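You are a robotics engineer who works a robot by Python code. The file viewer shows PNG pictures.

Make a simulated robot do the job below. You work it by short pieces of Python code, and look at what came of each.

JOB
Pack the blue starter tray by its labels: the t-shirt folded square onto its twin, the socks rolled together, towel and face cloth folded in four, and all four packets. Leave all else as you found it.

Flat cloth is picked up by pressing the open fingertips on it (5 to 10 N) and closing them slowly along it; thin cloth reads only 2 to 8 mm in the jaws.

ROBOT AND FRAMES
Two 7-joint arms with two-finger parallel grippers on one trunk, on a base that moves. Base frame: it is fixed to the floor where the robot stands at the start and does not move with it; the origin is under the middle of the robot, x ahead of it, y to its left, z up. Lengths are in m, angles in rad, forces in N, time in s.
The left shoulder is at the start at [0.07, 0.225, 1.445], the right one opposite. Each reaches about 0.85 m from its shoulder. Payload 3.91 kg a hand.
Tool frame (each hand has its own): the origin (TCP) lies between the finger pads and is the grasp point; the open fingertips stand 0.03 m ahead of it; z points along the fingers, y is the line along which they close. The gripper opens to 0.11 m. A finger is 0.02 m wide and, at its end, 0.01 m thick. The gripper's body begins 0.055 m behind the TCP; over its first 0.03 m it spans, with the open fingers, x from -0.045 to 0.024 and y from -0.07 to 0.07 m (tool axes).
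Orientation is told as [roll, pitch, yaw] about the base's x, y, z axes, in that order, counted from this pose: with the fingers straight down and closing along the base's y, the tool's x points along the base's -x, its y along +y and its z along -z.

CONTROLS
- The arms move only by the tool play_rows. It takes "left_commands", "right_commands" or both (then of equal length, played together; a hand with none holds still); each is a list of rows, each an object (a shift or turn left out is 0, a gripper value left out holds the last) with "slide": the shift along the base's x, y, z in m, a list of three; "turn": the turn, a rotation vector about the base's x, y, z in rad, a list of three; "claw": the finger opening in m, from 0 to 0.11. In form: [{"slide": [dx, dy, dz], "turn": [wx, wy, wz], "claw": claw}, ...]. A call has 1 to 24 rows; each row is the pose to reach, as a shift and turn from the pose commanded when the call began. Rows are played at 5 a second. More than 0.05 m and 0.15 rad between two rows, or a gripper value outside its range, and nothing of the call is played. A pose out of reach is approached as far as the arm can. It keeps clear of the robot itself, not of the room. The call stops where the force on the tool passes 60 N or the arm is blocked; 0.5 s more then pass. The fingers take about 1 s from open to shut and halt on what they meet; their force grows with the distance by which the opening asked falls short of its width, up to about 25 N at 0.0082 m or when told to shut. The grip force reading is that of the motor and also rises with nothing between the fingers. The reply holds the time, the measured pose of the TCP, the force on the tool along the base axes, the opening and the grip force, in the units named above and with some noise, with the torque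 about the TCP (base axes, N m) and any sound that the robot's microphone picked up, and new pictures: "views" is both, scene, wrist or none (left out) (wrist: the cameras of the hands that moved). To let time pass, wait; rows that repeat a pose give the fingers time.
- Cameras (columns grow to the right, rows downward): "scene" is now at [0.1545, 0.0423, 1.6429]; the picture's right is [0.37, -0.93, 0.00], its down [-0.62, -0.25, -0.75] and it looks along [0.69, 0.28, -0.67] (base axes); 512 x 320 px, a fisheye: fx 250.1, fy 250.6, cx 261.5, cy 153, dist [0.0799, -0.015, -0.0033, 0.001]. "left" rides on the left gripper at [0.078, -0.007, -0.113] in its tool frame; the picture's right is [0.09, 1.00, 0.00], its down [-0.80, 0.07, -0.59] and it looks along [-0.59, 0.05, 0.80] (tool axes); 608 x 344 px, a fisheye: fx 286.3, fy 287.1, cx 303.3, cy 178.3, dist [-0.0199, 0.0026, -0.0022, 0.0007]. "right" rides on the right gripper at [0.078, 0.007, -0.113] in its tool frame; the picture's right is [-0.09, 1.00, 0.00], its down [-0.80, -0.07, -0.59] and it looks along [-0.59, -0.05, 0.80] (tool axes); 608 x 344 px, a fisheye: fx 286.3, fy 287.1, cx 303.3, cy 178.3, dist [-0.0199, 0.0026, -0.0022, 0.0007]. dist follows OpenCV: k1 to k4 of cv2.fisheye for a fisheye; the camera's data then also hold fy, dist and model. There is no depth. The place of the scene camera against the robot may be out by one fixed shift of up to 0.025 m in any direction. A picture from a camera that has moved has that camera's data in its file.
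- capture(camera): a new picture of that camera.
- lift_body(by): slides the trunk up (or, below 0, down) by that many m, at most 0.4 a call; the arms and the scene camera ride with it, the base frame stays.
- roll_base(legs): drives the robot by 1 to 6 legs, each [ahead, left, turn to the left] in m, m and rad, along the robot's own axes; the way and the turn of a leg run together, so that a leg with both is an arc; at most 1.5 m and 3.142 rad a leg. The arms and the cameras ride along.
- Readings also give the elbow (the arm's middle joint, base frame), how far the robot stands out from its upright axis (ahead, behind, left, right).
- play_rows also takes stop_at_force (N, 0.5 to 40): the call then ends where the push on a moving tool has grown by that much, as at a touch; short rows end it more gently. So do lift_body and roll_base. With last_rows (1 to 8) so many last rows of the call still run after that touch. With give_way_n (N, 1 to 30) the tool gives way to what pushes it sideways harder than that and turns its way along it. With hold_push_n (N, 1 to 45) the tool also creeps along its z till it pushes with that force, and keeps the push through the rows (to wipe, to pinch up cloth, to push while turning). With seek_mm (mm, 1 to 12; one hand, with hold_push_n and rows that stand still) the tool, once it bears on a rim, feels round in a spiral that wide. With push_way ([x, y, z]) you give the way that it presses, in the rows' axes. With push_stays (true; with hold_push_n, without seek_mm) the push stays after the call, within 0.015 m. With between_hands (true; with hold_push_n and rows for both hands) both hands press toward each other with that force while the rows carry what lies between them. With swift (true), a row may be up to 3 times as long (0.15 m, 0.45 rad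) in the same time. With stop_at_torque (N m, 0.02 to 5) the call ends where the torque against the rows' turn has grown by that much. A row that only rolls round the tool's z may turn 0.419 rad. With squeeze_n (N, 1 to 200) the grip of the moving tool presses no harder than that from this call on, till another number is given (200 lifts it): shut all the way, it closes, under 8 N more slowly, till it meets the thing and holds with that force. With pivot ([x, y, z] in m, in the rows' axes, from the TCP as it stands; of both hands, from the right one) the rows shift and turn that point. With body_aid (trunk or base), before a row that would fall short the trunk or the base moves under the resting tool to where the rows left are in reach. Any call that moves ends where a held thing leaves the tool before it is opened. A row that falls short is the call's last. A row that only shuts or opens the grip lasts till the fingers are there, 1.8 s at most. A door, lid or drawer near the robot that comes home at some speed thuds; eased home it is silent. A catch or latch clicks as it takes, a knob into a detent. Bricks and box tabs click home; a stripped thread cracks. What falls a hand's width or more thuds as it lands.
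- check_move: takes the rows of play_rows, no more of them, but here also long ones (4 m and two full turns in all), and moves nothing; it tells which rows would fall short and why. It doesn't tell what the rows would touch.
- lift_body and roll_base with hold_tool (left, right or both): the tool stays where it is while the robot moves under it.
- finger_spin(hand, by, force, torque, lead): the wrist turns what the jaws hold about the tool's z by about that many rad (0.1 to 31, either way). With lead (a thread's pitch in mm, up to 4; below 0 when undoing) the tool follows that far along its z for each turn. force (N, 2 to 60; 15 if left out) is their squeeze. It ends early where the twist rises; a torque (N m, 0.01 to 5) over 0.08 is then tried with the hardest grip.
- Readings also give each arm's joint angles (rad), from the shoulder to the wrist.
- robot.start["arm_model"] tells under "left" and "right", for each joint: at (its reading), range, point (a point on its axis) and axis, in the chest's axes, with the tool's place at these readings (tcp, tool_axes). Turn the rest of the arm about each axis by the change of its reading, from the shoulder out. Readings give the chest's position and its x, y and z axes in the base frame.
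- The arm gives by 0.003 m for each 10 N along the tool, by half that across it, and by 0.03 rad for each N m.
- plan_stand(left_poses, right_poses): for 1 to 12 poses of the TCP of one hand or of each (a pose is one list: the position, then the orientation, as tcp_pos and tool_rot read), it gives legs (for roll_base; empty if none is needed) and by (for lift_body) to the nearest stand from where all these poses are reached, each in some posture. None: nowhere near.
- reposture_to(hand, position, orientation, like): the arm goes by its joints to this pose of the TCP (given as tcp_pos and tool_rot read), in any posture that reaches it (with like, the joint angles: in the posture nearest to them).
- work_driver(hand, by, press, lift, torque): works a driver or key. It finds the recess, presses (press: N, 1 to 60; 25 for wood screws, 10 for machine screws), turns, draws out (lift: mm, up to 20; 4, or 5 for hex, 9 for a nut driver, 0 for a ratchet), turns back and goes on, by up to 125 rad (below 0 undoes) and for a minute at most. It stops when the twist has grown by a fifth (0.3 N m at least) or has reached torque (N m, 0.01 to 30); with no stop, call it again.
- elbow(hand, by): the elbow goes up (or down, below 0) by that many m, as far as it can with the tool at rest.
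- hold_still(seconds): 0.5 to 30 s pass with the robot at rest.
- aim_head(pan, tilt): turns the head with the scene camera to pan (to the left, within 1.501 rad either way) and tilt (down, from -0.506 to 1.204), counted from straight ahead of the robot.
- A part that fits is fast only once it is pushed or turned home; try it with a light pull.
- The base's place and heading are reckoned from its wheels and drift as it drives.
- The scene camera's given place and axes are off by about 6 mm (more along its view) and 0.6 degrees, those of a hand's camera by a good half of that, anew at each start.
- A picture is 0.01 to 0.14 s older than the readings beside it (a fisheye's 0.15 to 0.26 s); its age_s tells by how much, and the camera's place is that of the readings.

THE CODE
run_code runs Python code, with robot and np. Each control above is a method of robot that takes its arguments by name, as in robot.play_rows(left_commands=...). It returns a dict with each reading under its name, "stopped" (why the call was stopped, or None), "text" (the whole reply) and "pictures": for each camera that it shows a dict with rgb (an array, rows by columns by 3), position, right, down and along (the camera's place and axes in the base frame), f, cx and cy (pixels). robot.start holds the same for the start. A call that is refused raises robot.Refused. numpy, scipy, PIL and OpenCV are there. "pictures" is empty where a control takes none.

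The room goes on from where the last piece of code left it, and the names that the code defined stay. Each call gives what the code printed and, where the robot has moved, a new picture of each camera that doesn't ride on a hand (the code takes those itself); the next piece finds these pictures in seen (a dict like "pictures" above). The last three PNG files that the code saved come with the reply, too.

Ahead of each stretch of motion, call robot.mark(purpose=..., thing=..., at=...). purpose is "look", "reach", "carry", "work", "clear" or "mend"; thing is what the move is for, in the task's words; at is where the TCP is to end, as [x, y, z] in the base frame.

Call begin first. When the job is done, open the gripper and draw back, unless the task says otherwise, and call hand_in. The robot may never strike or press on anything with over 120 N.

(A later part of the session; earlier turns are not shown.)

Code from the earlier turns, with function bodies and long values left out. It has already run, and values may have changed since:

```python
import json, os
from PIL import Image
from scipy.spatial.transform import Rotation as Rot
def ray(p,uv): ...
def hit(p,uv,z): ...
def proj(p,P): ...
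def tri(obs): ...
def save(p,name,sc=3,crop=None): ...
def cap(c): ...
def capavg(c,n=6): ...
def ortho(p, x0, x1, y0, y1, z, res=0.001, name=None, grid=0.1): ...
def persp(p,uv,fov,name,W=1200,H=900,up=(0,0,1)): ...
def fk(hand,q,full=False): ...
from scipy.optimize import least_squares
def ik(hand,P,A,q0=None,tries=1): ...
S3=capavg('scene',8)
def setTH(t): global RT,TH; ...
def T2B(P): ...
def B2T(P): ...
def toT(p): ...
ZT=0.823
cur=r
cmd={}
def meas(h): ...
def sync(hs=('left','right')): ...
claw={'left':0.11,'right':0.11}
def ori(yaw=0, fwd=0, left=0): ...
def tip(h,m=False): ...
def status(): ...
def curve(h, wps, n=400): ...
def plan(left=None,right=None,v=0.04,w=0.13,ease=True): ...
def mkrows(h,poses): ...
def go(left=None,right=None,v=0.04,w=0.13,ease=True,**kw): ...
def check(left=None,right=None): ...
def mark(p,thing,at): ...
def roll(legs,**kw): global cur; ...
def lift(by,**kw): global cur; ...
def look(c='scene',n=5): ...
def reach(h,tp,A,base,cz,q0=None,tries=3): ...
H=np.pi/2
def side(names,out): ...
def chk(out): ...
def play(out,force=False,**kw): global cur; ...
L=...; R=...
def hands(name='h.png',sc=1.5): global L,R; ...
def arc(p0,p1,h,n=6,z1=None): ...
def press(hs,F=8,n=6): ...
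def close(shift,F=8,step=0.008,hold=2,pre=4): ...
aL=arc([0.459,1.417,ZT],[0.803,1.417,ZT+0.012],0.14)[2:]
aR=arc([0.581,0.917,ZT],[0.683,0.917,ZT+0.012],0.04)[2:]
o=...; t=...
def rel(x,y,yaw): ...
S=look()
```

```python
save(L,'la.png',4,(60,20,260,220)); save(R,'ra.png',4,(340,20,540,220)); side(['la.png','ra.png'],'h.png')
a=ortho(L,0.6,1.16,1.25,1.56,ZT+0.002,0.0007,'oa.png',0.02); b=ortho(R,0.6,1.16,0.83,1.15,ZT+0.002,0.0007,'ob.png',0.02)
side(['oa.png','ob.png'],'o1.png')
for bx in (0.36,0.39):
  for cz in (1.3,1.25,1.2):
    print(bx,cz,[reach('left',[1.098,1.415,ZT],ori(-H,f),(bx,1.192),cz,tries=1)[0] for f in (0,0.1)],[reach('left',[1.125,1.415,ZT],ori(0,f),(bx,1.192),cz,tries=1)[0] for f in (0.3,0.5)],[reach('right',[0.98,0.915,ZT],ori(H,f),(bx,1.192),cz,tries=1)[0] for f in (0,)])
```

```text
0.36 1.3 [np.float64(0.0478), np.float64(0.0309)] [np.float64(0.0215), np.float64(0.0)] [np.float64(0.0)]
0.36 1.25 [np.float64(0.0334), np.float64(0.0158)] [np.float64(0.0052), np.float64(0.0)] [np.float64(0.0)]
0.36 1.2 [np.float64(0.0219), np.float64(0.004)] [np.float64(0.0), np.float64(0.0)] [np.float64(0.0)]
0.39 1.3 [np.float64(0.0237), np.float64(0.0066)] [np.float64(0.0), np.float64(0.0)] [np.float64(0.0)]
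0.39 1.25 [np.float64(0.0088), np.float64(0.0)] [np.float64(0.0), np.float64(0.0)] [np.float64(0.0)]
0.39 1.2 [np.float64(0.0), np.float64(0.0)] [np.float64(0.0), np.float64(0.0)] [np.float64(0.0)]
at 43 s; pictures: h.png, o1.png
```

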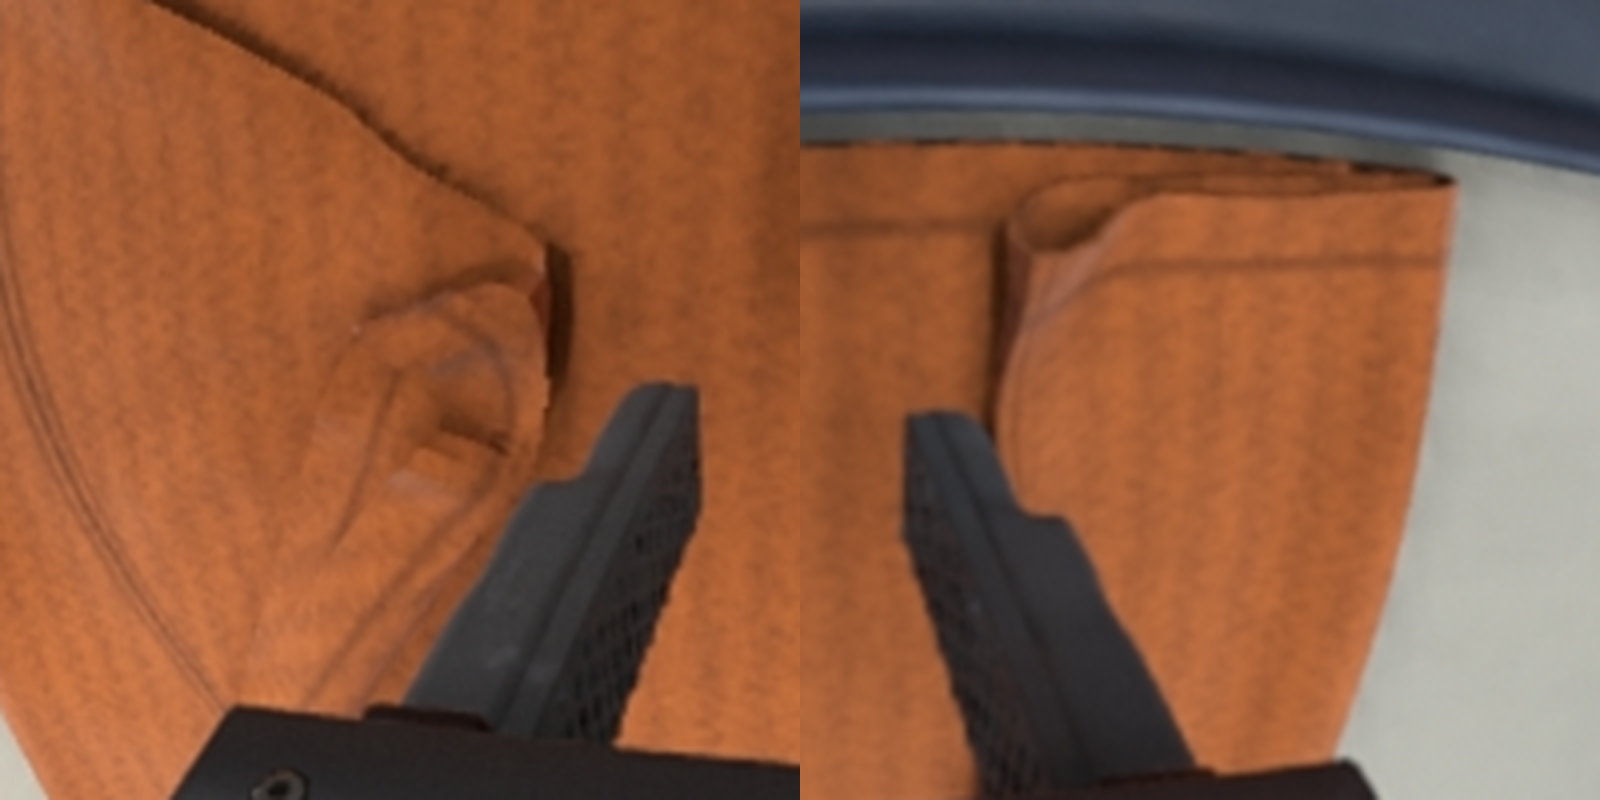

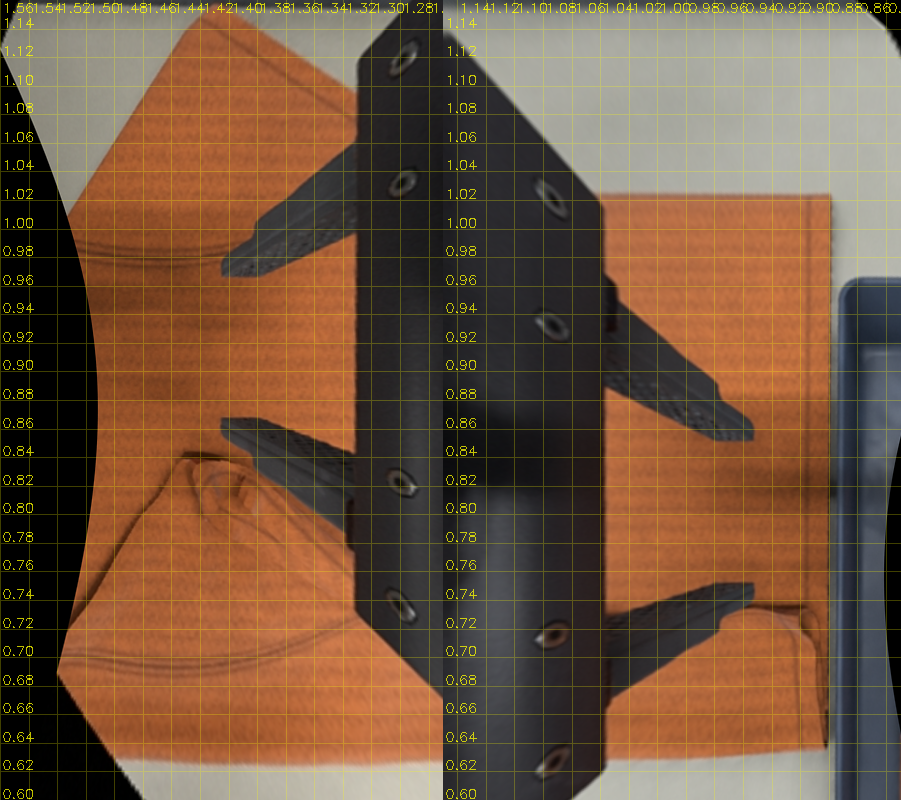

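```python
print(tri([(toT(S3),(767/3,123/3)),(S,(763/3,207/3))]), tri([(toT(S3),(1113/3,136/3)),(S,(1147/3,221/3))]))
mark('reach','t-shirt',[1.112,1.40,ZT])
lift(-0.16,hold_tool='both')
Lw=[([1.0,1.41,0.885],ori(-0.8,0.45),0.055),([1.10,1.40,0.86],ori(0,0.5),0.04)]
Rw=[([0.89,0.917,0.88],None,0.055),([0.982,0.917,0.86],ori(H),0.045)]
go(left=Lw,right=Rw); status(); hands()
a=ortho(L,0.95,1.2,1.27,1.52,ZT,0.0005,'oa.png',0.02); b=ortho(R,0.85,1.1,0.83,1.08,ZT,0.0005,'ob.png',0.02)
side(['oa.png','ob.png'],'o0.png')
```

```text
(array([1.208 , 1.2129, 0.9087]), [array([ 0.2, -0. ]), array([-0.2, -0. ])]) (array([1.1668, 0.7136, 0.9467]), [array([ 0.1, -0.1]), array([-0.2,  0. ])])
left tip [1.1001 1.3994 0.859 ] z [ 0.48 -0.   -0.88] y [0. 1. 0.] w 0.041 gf 0.0 F [-3.   2.2  1. ] elb [0.64 1.37 1.07] q [ 0.69 -0.16  0.15  0.94  0.4  -1.07 -0.48]
right tip [0.9822 0.9172 0.8589] z [-0.01  0.   -1.  ] y [-1. -0.  0.] w 0.046 gf 0.0 F [-0.3 -0.7  0.4] elb [0.62 0.95 1.05] q [ 0.63  0.04  0.11  1.08 -0.18 -1.71 -1.51]
base [0.361 1.193] -0.004 chest z 1.2821 t 49.2 stopped None
EXTRA ["left joints allow a turn about the tool's z of: [5.585, -0.698]", "right joints allow a turn about the tool's z of: [1.396, -2.793]"]
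at 49 s; pictures: scene, h.png, o0.png
```

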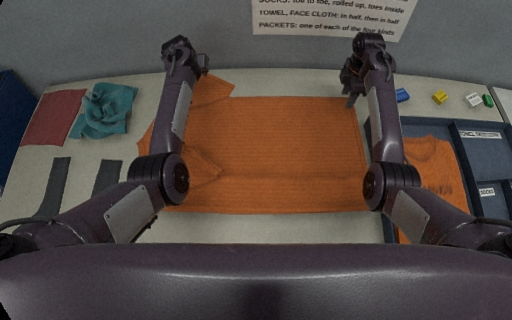

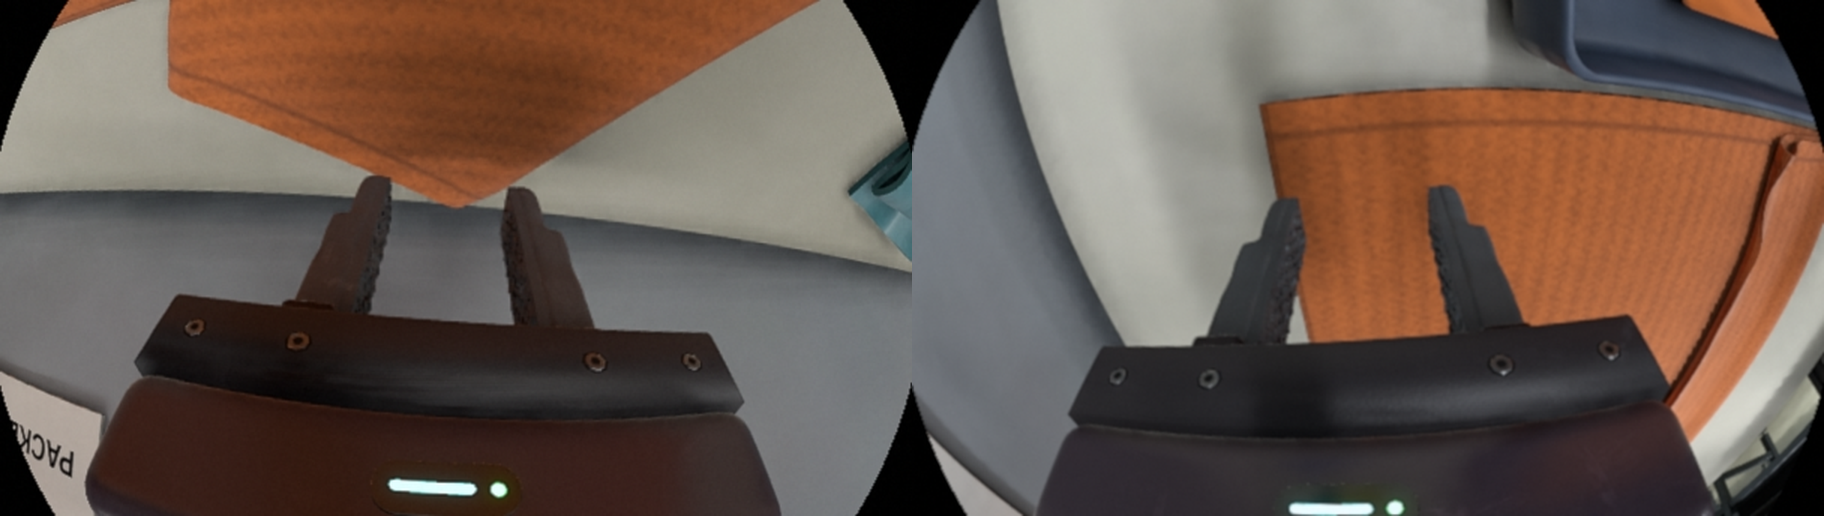

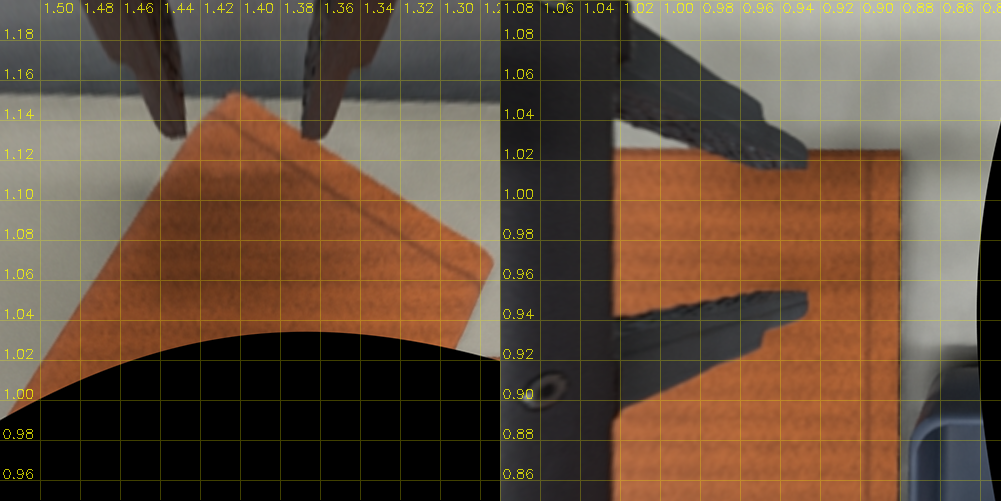

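```python
def pinch(shift,F=8,step=0.008,hold=2,pre=7):
    w0=max(claw[h] for h in shift); n=max(2,int(np.ceil((w0-0.012)/step)))
    out={}
    for h,d in shift.items():
        ws=[claw[h]]*pre+list(np.linspace(claw[h],0.0125,n+1)[1:])+[0.0]*(1+hold)
        out[h]=[(cmd[h][0]+np.array(d)*min(1,(claw[h]-w)/(claw[h]-0.004)),cmd[h][1],float(w)) for w in ws]
    play(out,force=True,hold_push_n=F,push_way=[0,0,-1])
mark('reach','t-shirt',[1.129,1.405,ZT])
go(left=[([1.129,1.405,0.833],)],right=[([0.9935,0.915,0.828],)])
mark('work','t-shirt',[1.129,1.405,ZT])
pinch({'left':[0,0,0],'right':[-0.018,0,0]}); status(); hands()
```

```text
left tip [1.1309 1.4042 0.8261] z [ 0.48 -0.   -0.88] y [ 0.  1. -0.] w 0.0043 gf 6.4 F [-3.6  1.5  9. ] elb [0.68 1.39 1.11] q [ 0.89 -0.11  0.22  0.52  0.28 -0.86 -0.38]
right tip [0.9769 0.9152 0.8223] z [ 0. -0. -1.] y [-1. -0. -0.] w 0.0043 gf 24.6 F [1.6 0.9 7.8] elb [0.61 0.94 1.05] q [ 0.6   0.06  0.1   1.01 -0.19 -1.62 -1.5 ]
base [0.361 1.193] -0.004 chest z 1.2822 t 53.6 stopped None
EXTRA ["left joints allow a turn about the tool's z of: [4.189, -4.014]", "right joints allow a turn about the tool's z of: [6.283, -2.793]"]
at 54 s; pictures: scene, h.png
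```

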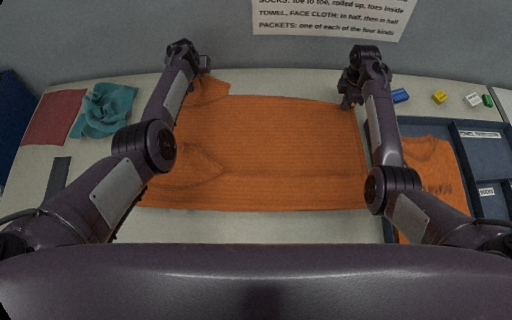

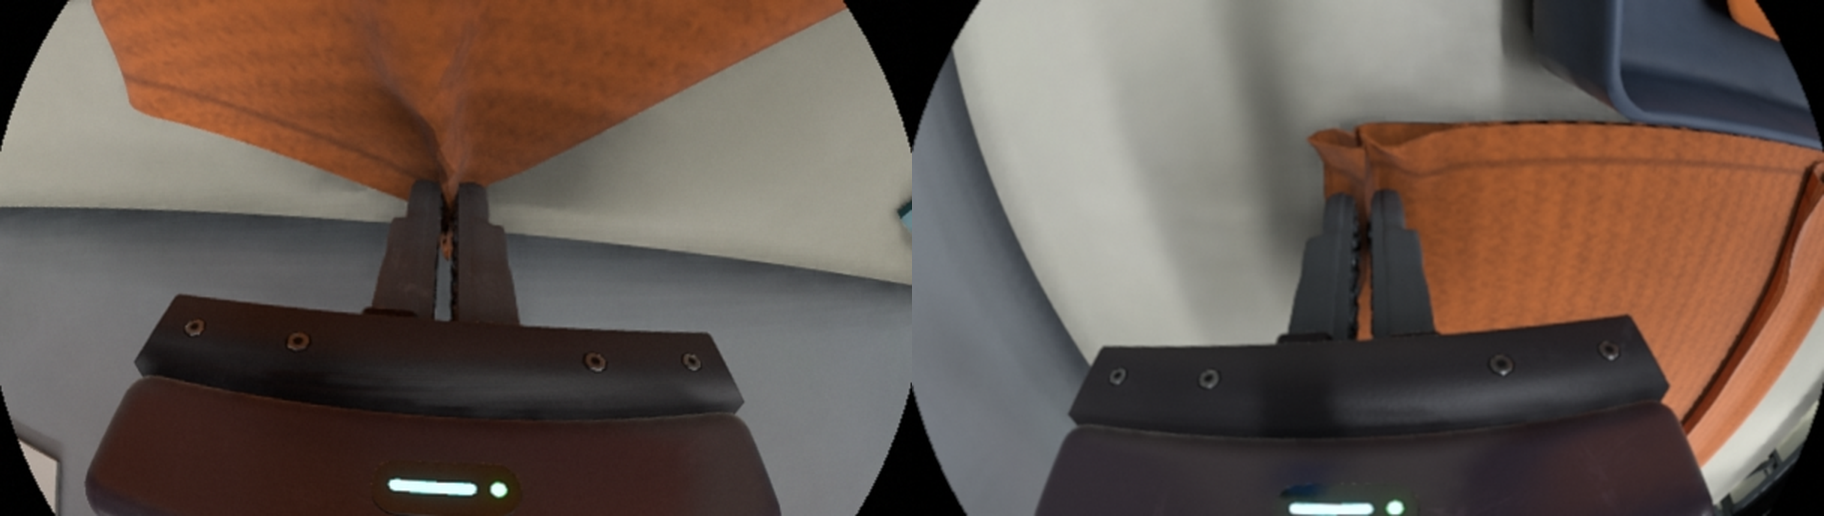

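```python
mark('work','t-shirt',[0.70,1.405,0.845])
aL=arc([1.128,1.405,0.828],[0.703,1.405,0.845],0.175); aR=arc([0.975,0.916,ZT],[0.847,0.917,ZT+0.012],0.052)
go(left=[(p,ori(0,t)) for p,t in zip(aL,(0.5,0.5,0.5,0.6,0.7,0.72))],right=[(p,ori(H,t)) for p,t in zip(aR,(0.03,0.08,0.15,0.3,0.48,0.6))],v=0.035)
status(); hands(); S=look(); ortho(S,0.55,1.18,0.8,1.7,ZT+0.003,0.0007,'o0.png',0.05);
a=ortho(L,0.66,1.0,1.2,1.62,ZT+0.004,0.0006,'oa.png',0.02); b=ortho(R,0.66,1.0,0.83,1.15,ZT+0.004,0.0006,'ob.png',0.02)
side(['oa.png','ob.png'],'o1.png')
```

```text
Traceback (most recent call last):
  File "code33", line 4, in <module>
    go(left=[(p,ori(0,t)) for p,t in zip(aL,(0.5,0.5,0.5,0.6,0.7,0.72))],right=[(p,ori(H,t)) for p,t in zip(aR,(0.03,0.08,0.15,0.3,0.48,0.6))],v=0.035)
    ~~^^^^^^^^^^^^^^^^^^^^^^^^^^^^^^^^^^^^^^^^^^^^^^^^^^^^^^^^^^^^^^^^^^^^^^^^^^^^^^^^^^^^^^^^^^^^^^^^^^^^^^^^^^^^^^^^^^^^^^^^^^^^^^^^^^^^^^^^^^^^^^^^^
  File "code11", line 76, in go
    def go(left=None,right=None,v=0.04,w=0.13,ease=True,**kw): return play(plan(left,right,v,w,ease),**kw)
                                                                      ~~~~^^^^^^^^^^^^^^^^^^^^^^^^^^^^^^^^
  File "code15", line 14, in play
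    if 'every row is in reach' not in t: raise RuntimeError(t)
                                         ^^^^^^^^^^^^^^^^^^^^^
RuntimeError: left hand would fall short: row 15, 16, 17 (row 15: joint 4 at its end (1 is at the shoulder); short by 0.012 m and 0.017 rad; another posture of the arm reaches the last pose; with body_aid the robot looks for a place from which the rows are in reach)
at 54 s; pictures: scene
```

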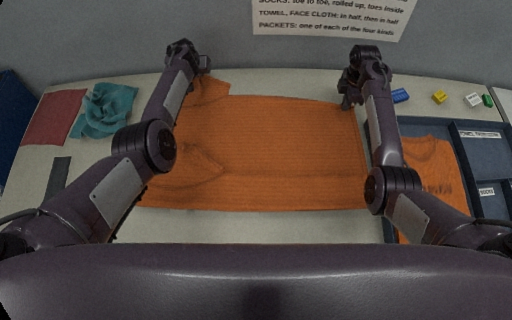

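```python
aL=[np.array(p) for p in ([1.10,1.405,0.915],[1.02,1.405,0.98],[0.915,1.405,0.995],[0.81,1.405,0.955],[0.735,1.405,0.895],[0.703,1.405,0.845])]
for ts in ((0.5,0.5,0.5,0.5,0.55,0.7),(0.5,0.5,0.45,0.42,0.45,0.6)):
    o=plan(left=[(p,ori(0,t)) for p,t in zip(aL,ts)],right=[(p,ori(H,t)) for p,t in zip(aR,(0.03,0.08,0.15,0.3,0.48,0.6))],v=0.035)
    t=chk(o); print(t)
    if 'every row' in t: break
play(o)
status(); hands(); S=look(); ortho(S,0.55,1.18,0.8,1.7,ZT+0.003,0.0007,'o0.png',0.05);
a=ortho(L,0.66,1.0,1.2,1.62,ZT+0.004,0.0006,'oa.png',0.02); b=ortho(R,0.66,1.0,0.83,1.15,ZT+0.004,0.0006,'ob.png',0.02)
side(['oa.png','ob.png'],'o1.png')
```

```text
every row is in reach
left tip [0.7008 1.4065 0.8408] z [ 0.64  0.   -0.77] y [0. 1. 0.] w 0.0043 gf 6.6 F [-0.2 -0.4  3.1] elb [0.49 1.69 1.18] q [ 0.58  1.25 -1.92  2.32  0.82 -0.94  0.98]
right tip [0.845  0.9164 0.8307] z [ 0.56 -0.   -0.83] y [-0.83  0.   -0.56] w 0.0043 gf 25.2 F [-0.7  0.2  2.3] elb [0.37 0.99 0.99] q [-0.26 -0.09  0.24  1.98 -0.29 -1.1  -1.54]
base [0.361 1.193] -0.004 chest z 1.2798 t 60.5 stopped None
EXTRA ["left joints allow a turn about the tool's z of: [4.189, -2.094]", "right joints allow a turn about the tool's z of: [0.175, -2.967]"]
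at 61 s; pictures: scene, h.png, o0.png, o1.png
```

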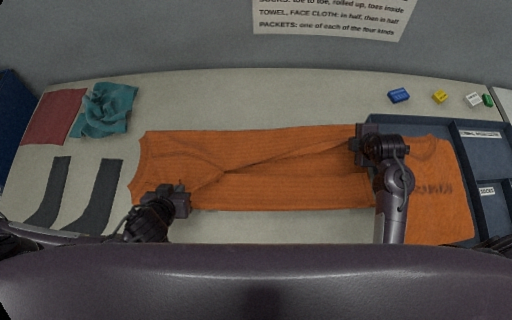

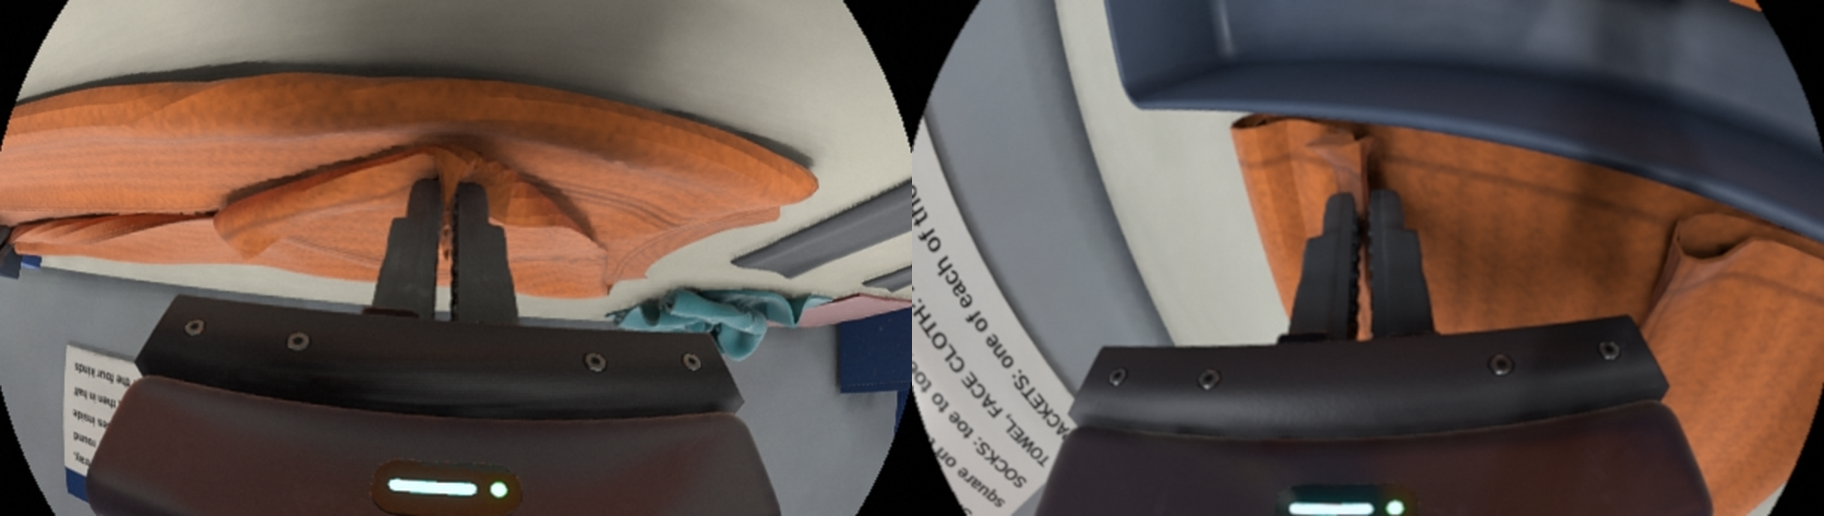

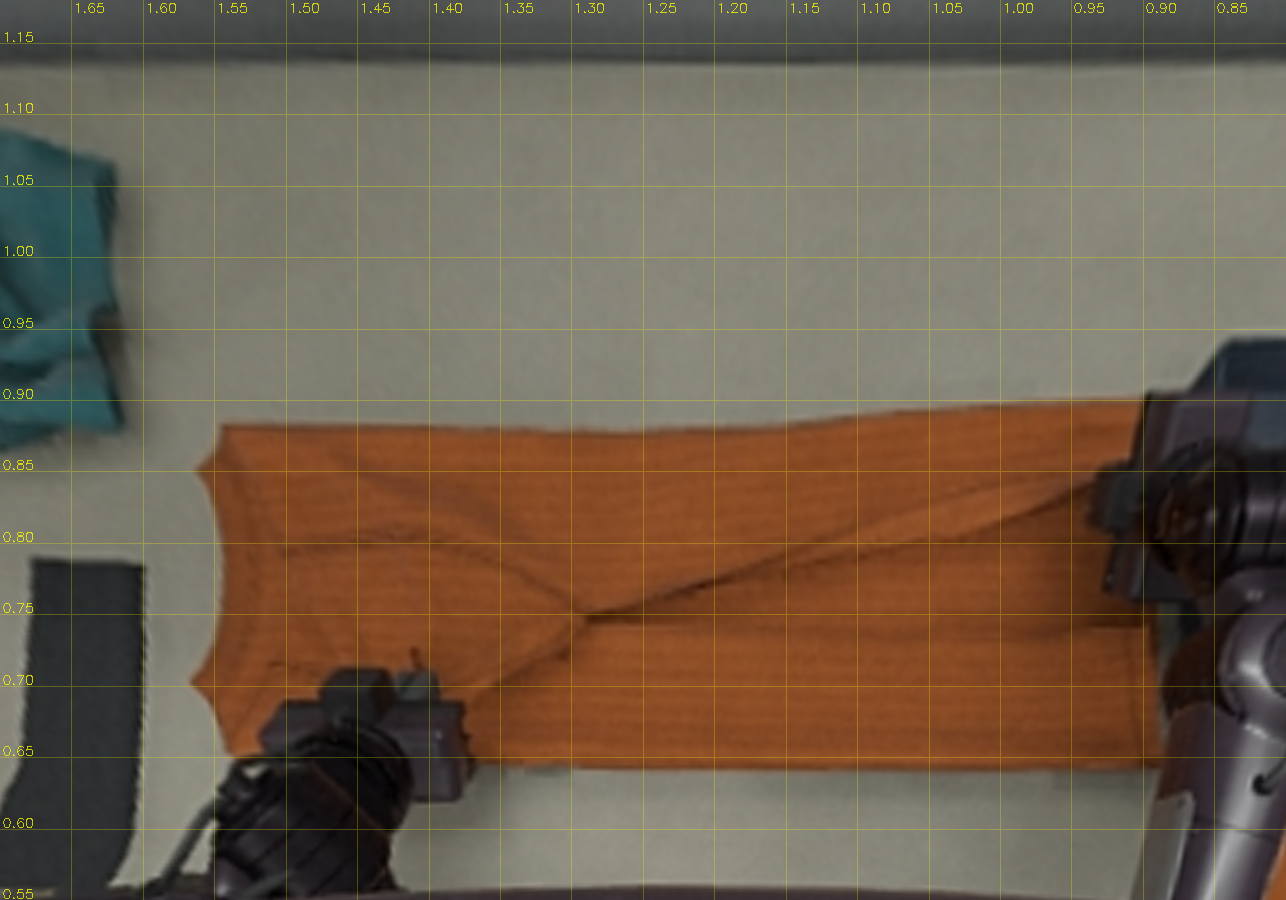

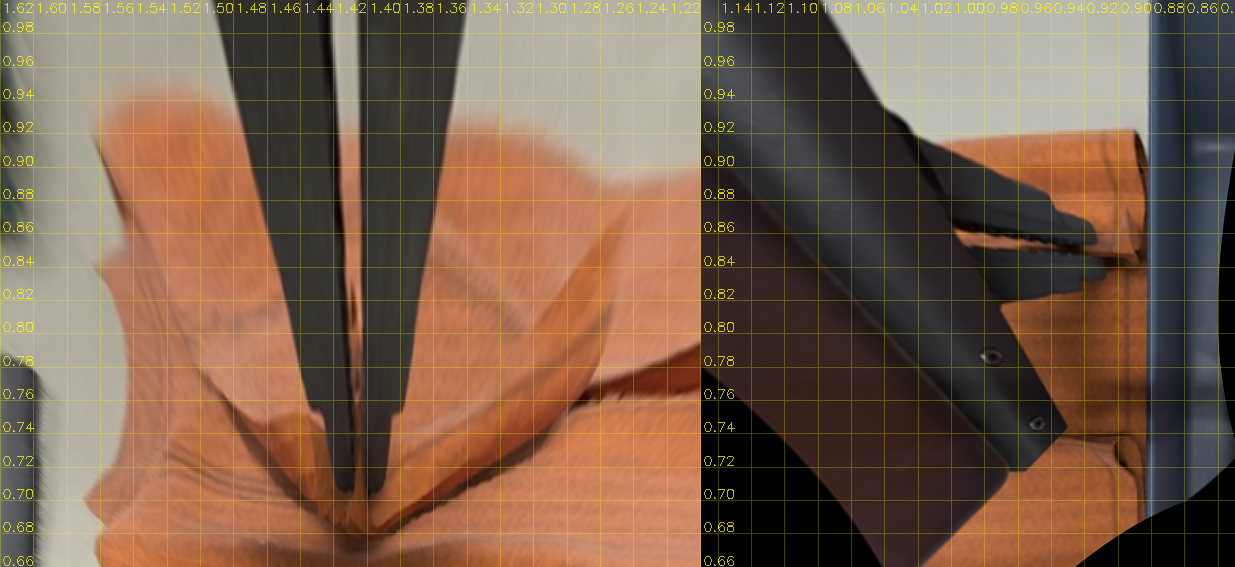

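```python
S3T=toT(S3)
P3=np.array([[0.530,0.886],[0.398,1.419],[0.700,1.582],[0.790,1.613],[0.525,1.300],[1.025,0.880],[1.153,1.403],[1.069,1.274]])
tiles=[]
for x,y in P3:
    ortho(S3T,x-0.04,x+0.04,y-0.04,y+0.04,ZT,0.0002,'t.png',0.01); tiles.append(np.array(Image.open('t.png'))[:400,:400])
os.remove('t.png')
Image.fromarray(np.vstack([np.hstack(tiles[:4]),np.hstack(tiles[4:])])).save('cal.png')
```

```text
at 61 s; pictures: cal.png
```

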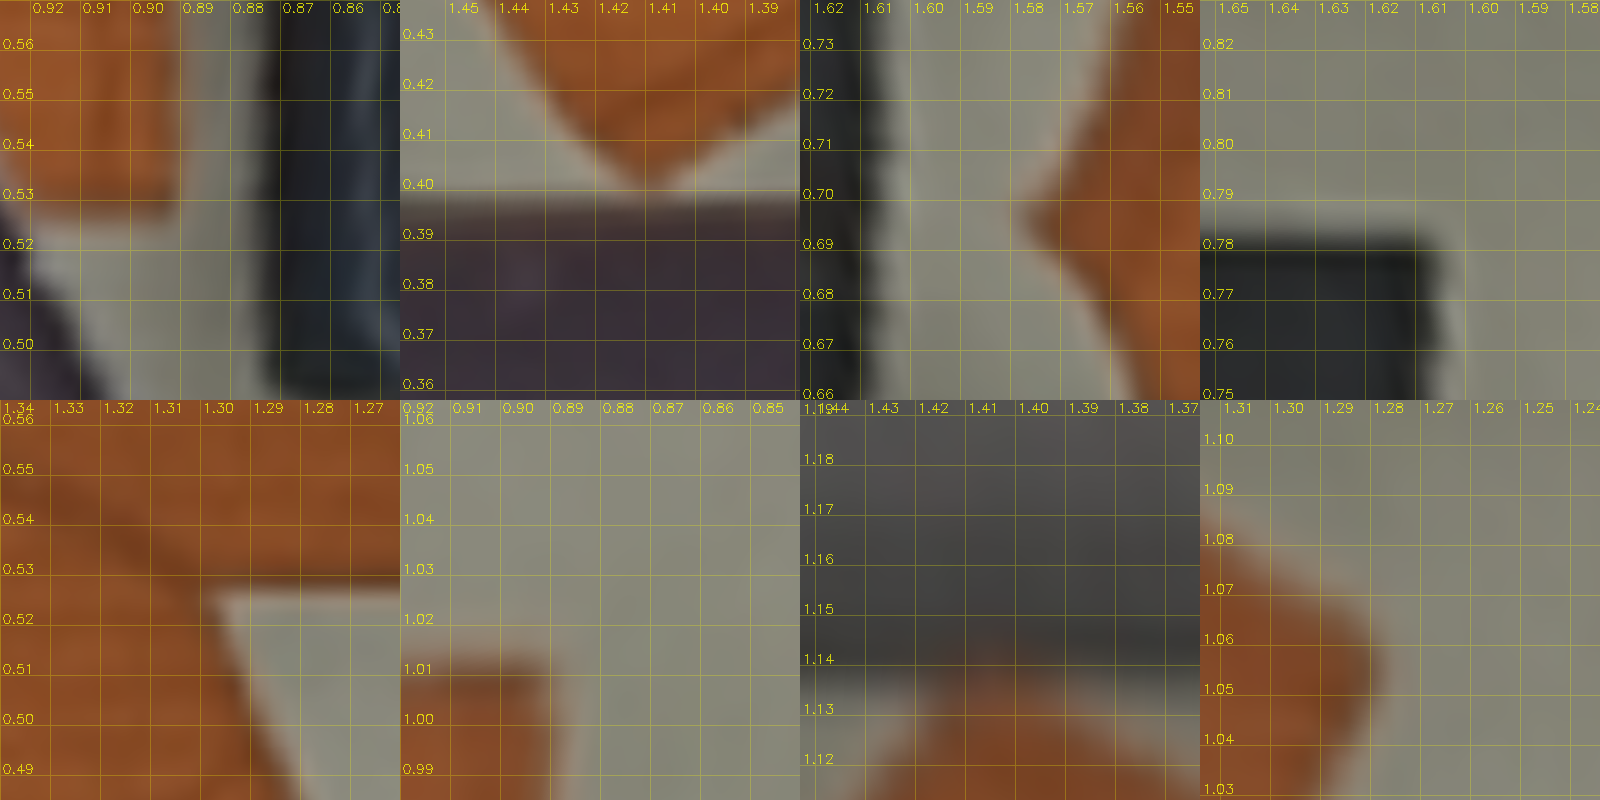

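```python
Q=np.array([[0.5245,0.890],[0.398,1.410],[0.696,1.579],[0.783,1.605],[0.527,1.294],[1.014,0.888],[1.140,1.405],[1.058,1.277]])
uv=proj(S3T,np.c_[Q,np.full(8,ZT)])
X=np.c_[P3,np.full(8,ZT)]
X[5:,1]+=0.003; X[5:,0]-=0.002  # far points were taken after the drive
def corr(p,c):
    q=dict(p); M=np.stack([p['right'],p['down'],p['along']],1)@Rot.from_rotvec(c[3:]).as_matrix()
    q['position']=np.array(p['position'])+c[:3]; q['right'],q['down'],q['along']=M.T; return q
def res(c): return np.r_[(proj(corr(S3T,c),X)-uv).ravel()/0.7,c[:3]/0.015,c[3:]/0.008]
s_=least_squares(res,np.zeros(6)); CAL=s_.x; print(CAL,np.round(s_.fun[:16]*0.7,1))
def look(c='scene',n=5):
    p=toT(capavg(c,n)); return corr(p,CAL) if c=='scene' else p
S=look(); ortho(S,0.55,1.18,0.5,1.7,ZT+0.006,0.0008,'o0.png',0.05);
ortho(corr(S3T,CAL),0.45,0.95,0.2,0.92,0.843,0.0006,'o1.png',0.02);
```

```text
[-0.0003  0.0076  0.0132 -0.0018  0.0064  0.0011] [ 0.1 -1.3 -0.8  0.1  0.9  0.2 -0.2 -0.2 -0.6  1.2  0.1  0.   0.4 -0.1
  0.4  0.1]
at 61 s; pictures: o0.png, o1.png
```

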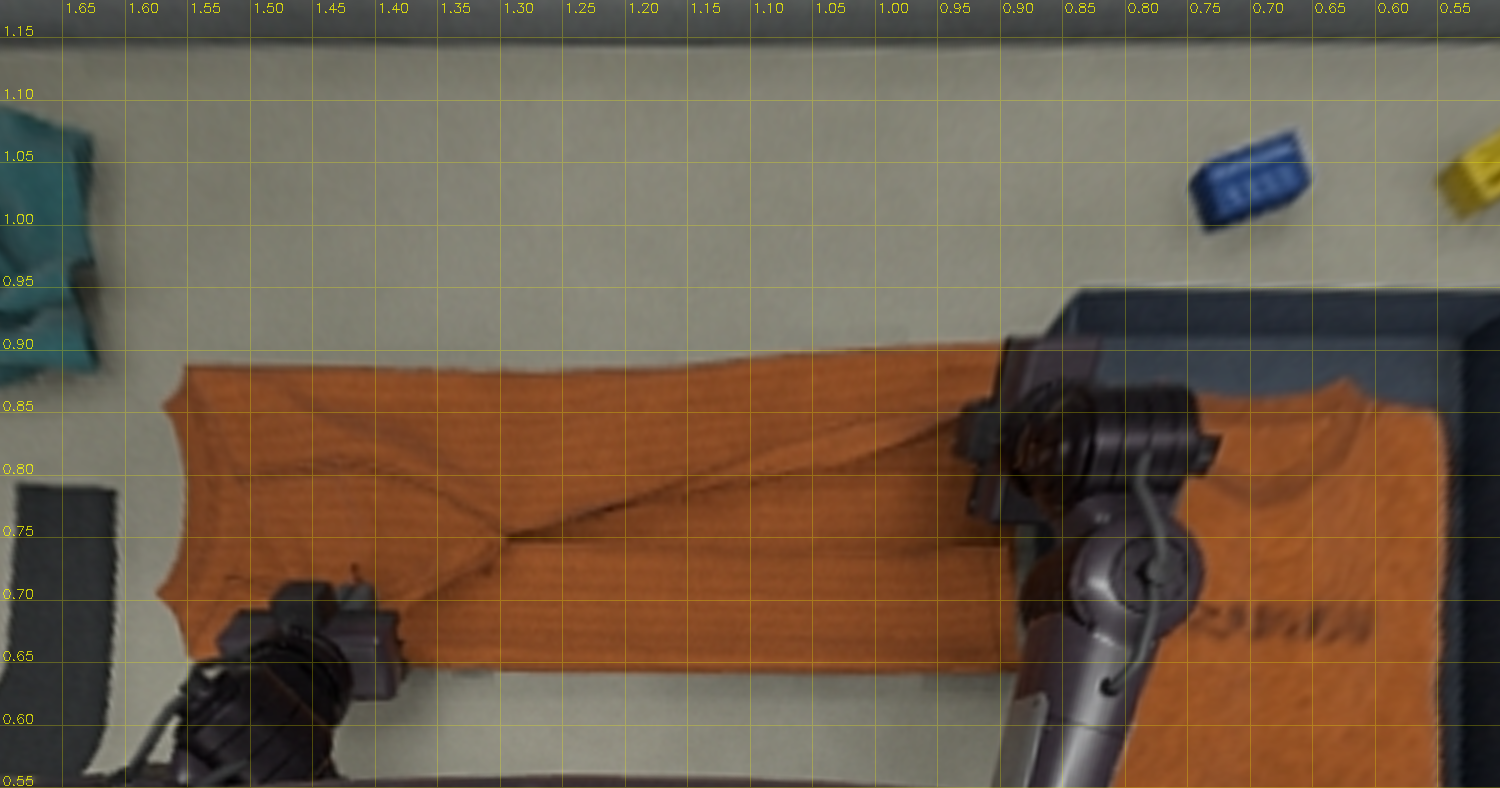

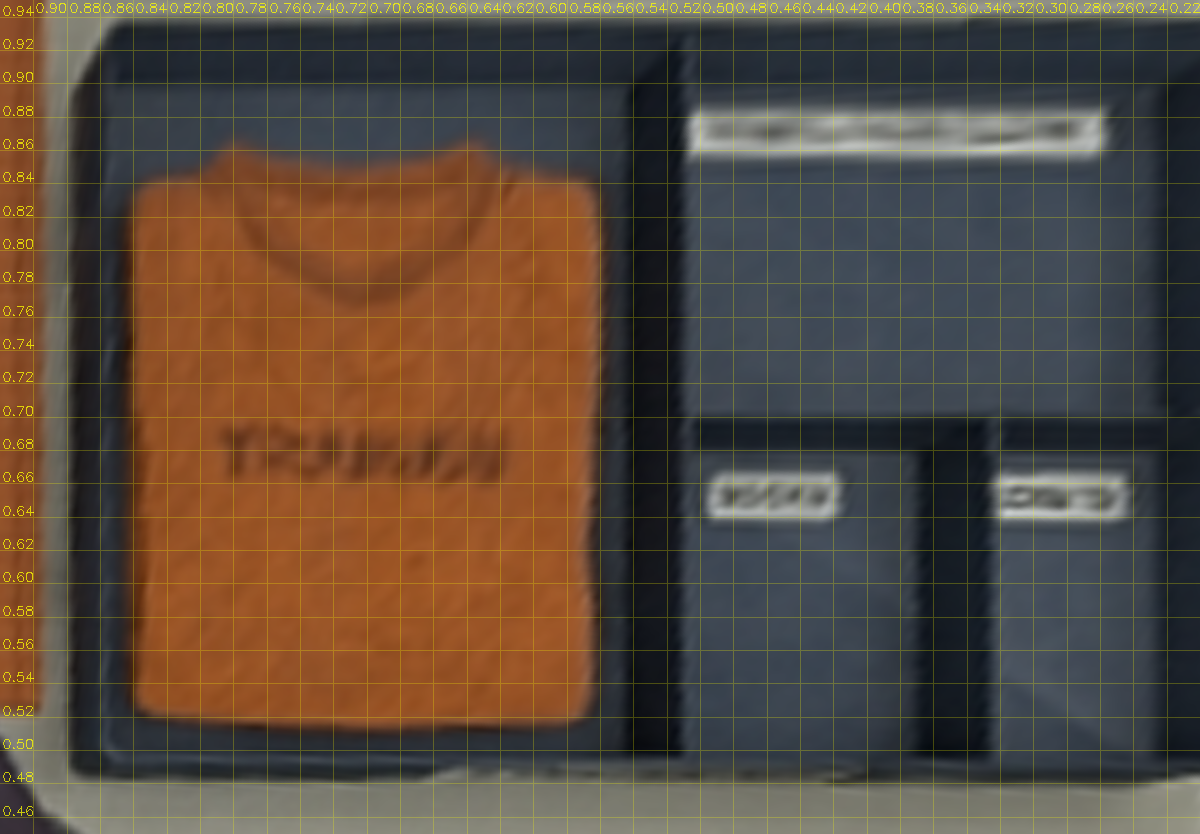

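```python
mark('mend','t-shirt',[0.762,1.405,0.845])
Lw=[([0.745,1.405,0.92],ori(0,0.55)),([0.83,1.405,0.99],ori(0,0.5)),([0.935,1.405,1.025],ori(0,0.5))]
Rw=[([0.86,0.917,0.858],ori(H,0.45)),([0.89,0.917,0.872],ori(H,0.3)),([0.92,0.917,0.876],ori(H,0.15))]
go(left=Lw,right=Rw,v=0.035)
S=look(); save(S,'s.png',3); hands(); status()
```

```text
left tip [0.9337 1.4064 1.0199] z [ 0.48 -0.   -0.88] y [-0.  1. -0.] w 0.0043 gf 5.6 F [-1.3 -0.   1.9] elb [0.63 1.64 1.27] q [ 1.55  0.94 -1.51  1.88 -1.3  -0.4   2.45]
right tip [0.9186 0.9169 0.8714] z [ 0.14 -0.   -0.99] y [-0.99  0.   -0.14] w 0.0043 gf 25.3 F [-0.1  0.4 -0.4] elb [0.54 0.96 1.  ] q [ 0.31 -0.02  0.18  1.58 -0.26 -1.74 -1.5 ]
base [0.361 1.193] -0.004 chest z 1.2776 t 64.0 stopped None
EXTRA ["left joints allow a turn about the tool's z of: [5.585, -0.524]", "right joints allow a turn about the tool's z of: [1.222, -2.269]"]
at 64 s; pictures: scene, s.png, h.png
```

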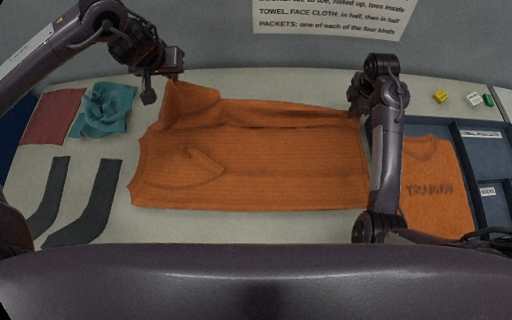

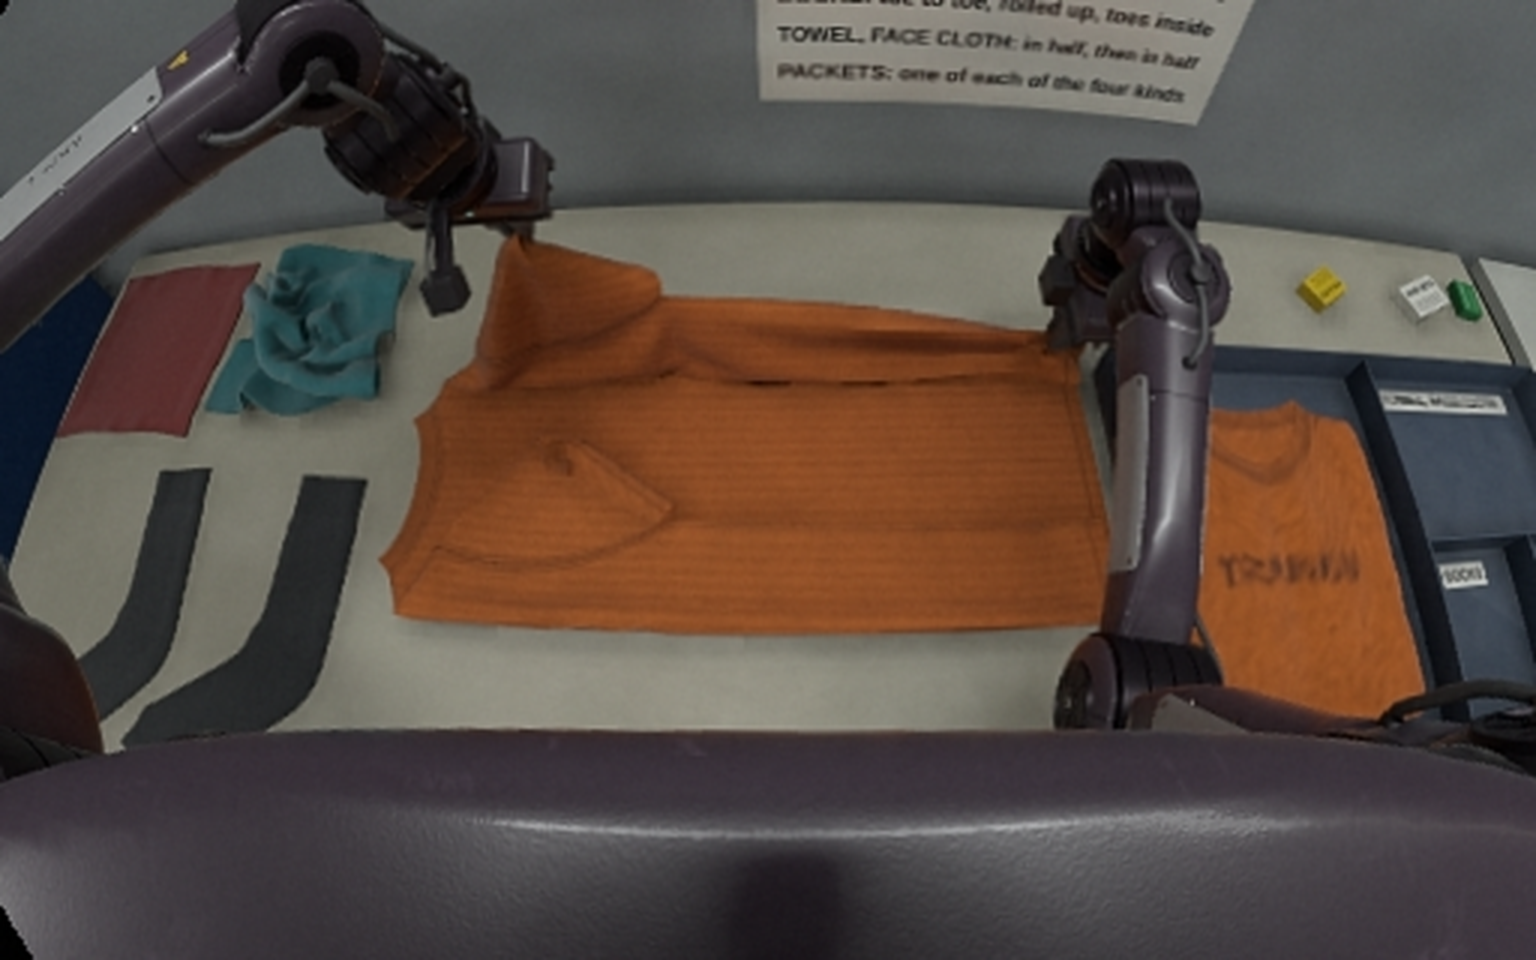

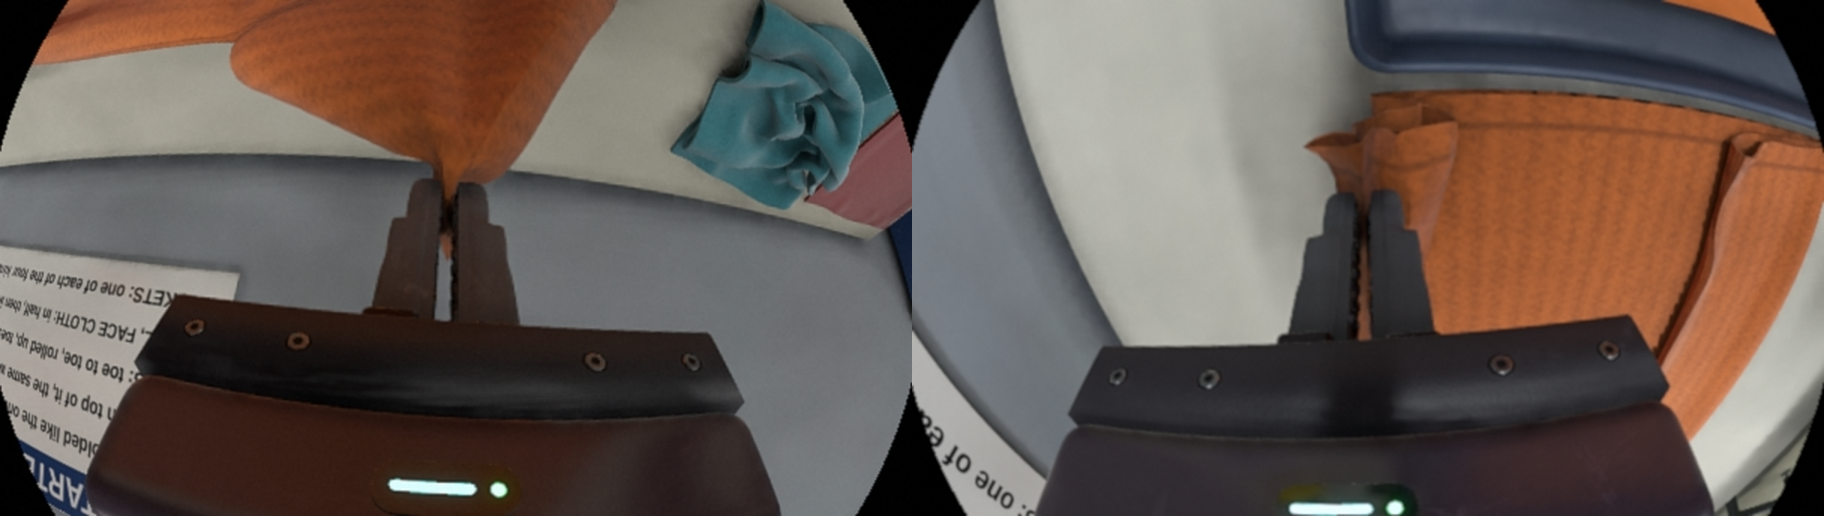

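```python
mark('mend','t-shirt',[1.03,1.405,0.98])
go(left=[([1.035,1.405,0.978],ori(0,0.5))],right=[([0.958,0.917,0.858],ori(H,0.05))],v=0.03)
S=look(); save(S,'s.png',3); status(); ortho(S,0.55,1.18,0.8,1.7,ZT+0.003,0.0007,'o0.png',0.05);
```

```text
left tip [1.0334 1.4052 0.973 ] z [ 0.48 -0.   -0.88] y [-0.  1. -0.] w 0.0043 gf 6.1 F [-4.7  1.1  1.7] elb [0.67 1.6  1.25] q [ 1.47  0.72 -1.54  1.4  -1.11 -0.38  2.17]
right tip [0.9563 0.9164 0.8531] z [ 0.04 -0.   -1.  ] y [-1.   -0.   -0.04] w 0.0039 gf 25.1 F [ 0.  -0.6  1. ] elb [0.59 0.95 1.02] q [ 0.49  0.03  0.14  1.28 -0.24 -1.73 -1.48]
base [0.361 1.193] -0.004 chest z 1.2776 t 66.3 stopped None
EXTRA ["left joints allow a turn about the tool's z of: [5.585, -1.047]", "right joints allow a turn about the tool's z of: [1.396, -2.618]"]
at 67 s; pictures: scene, s.png, o0.png
```

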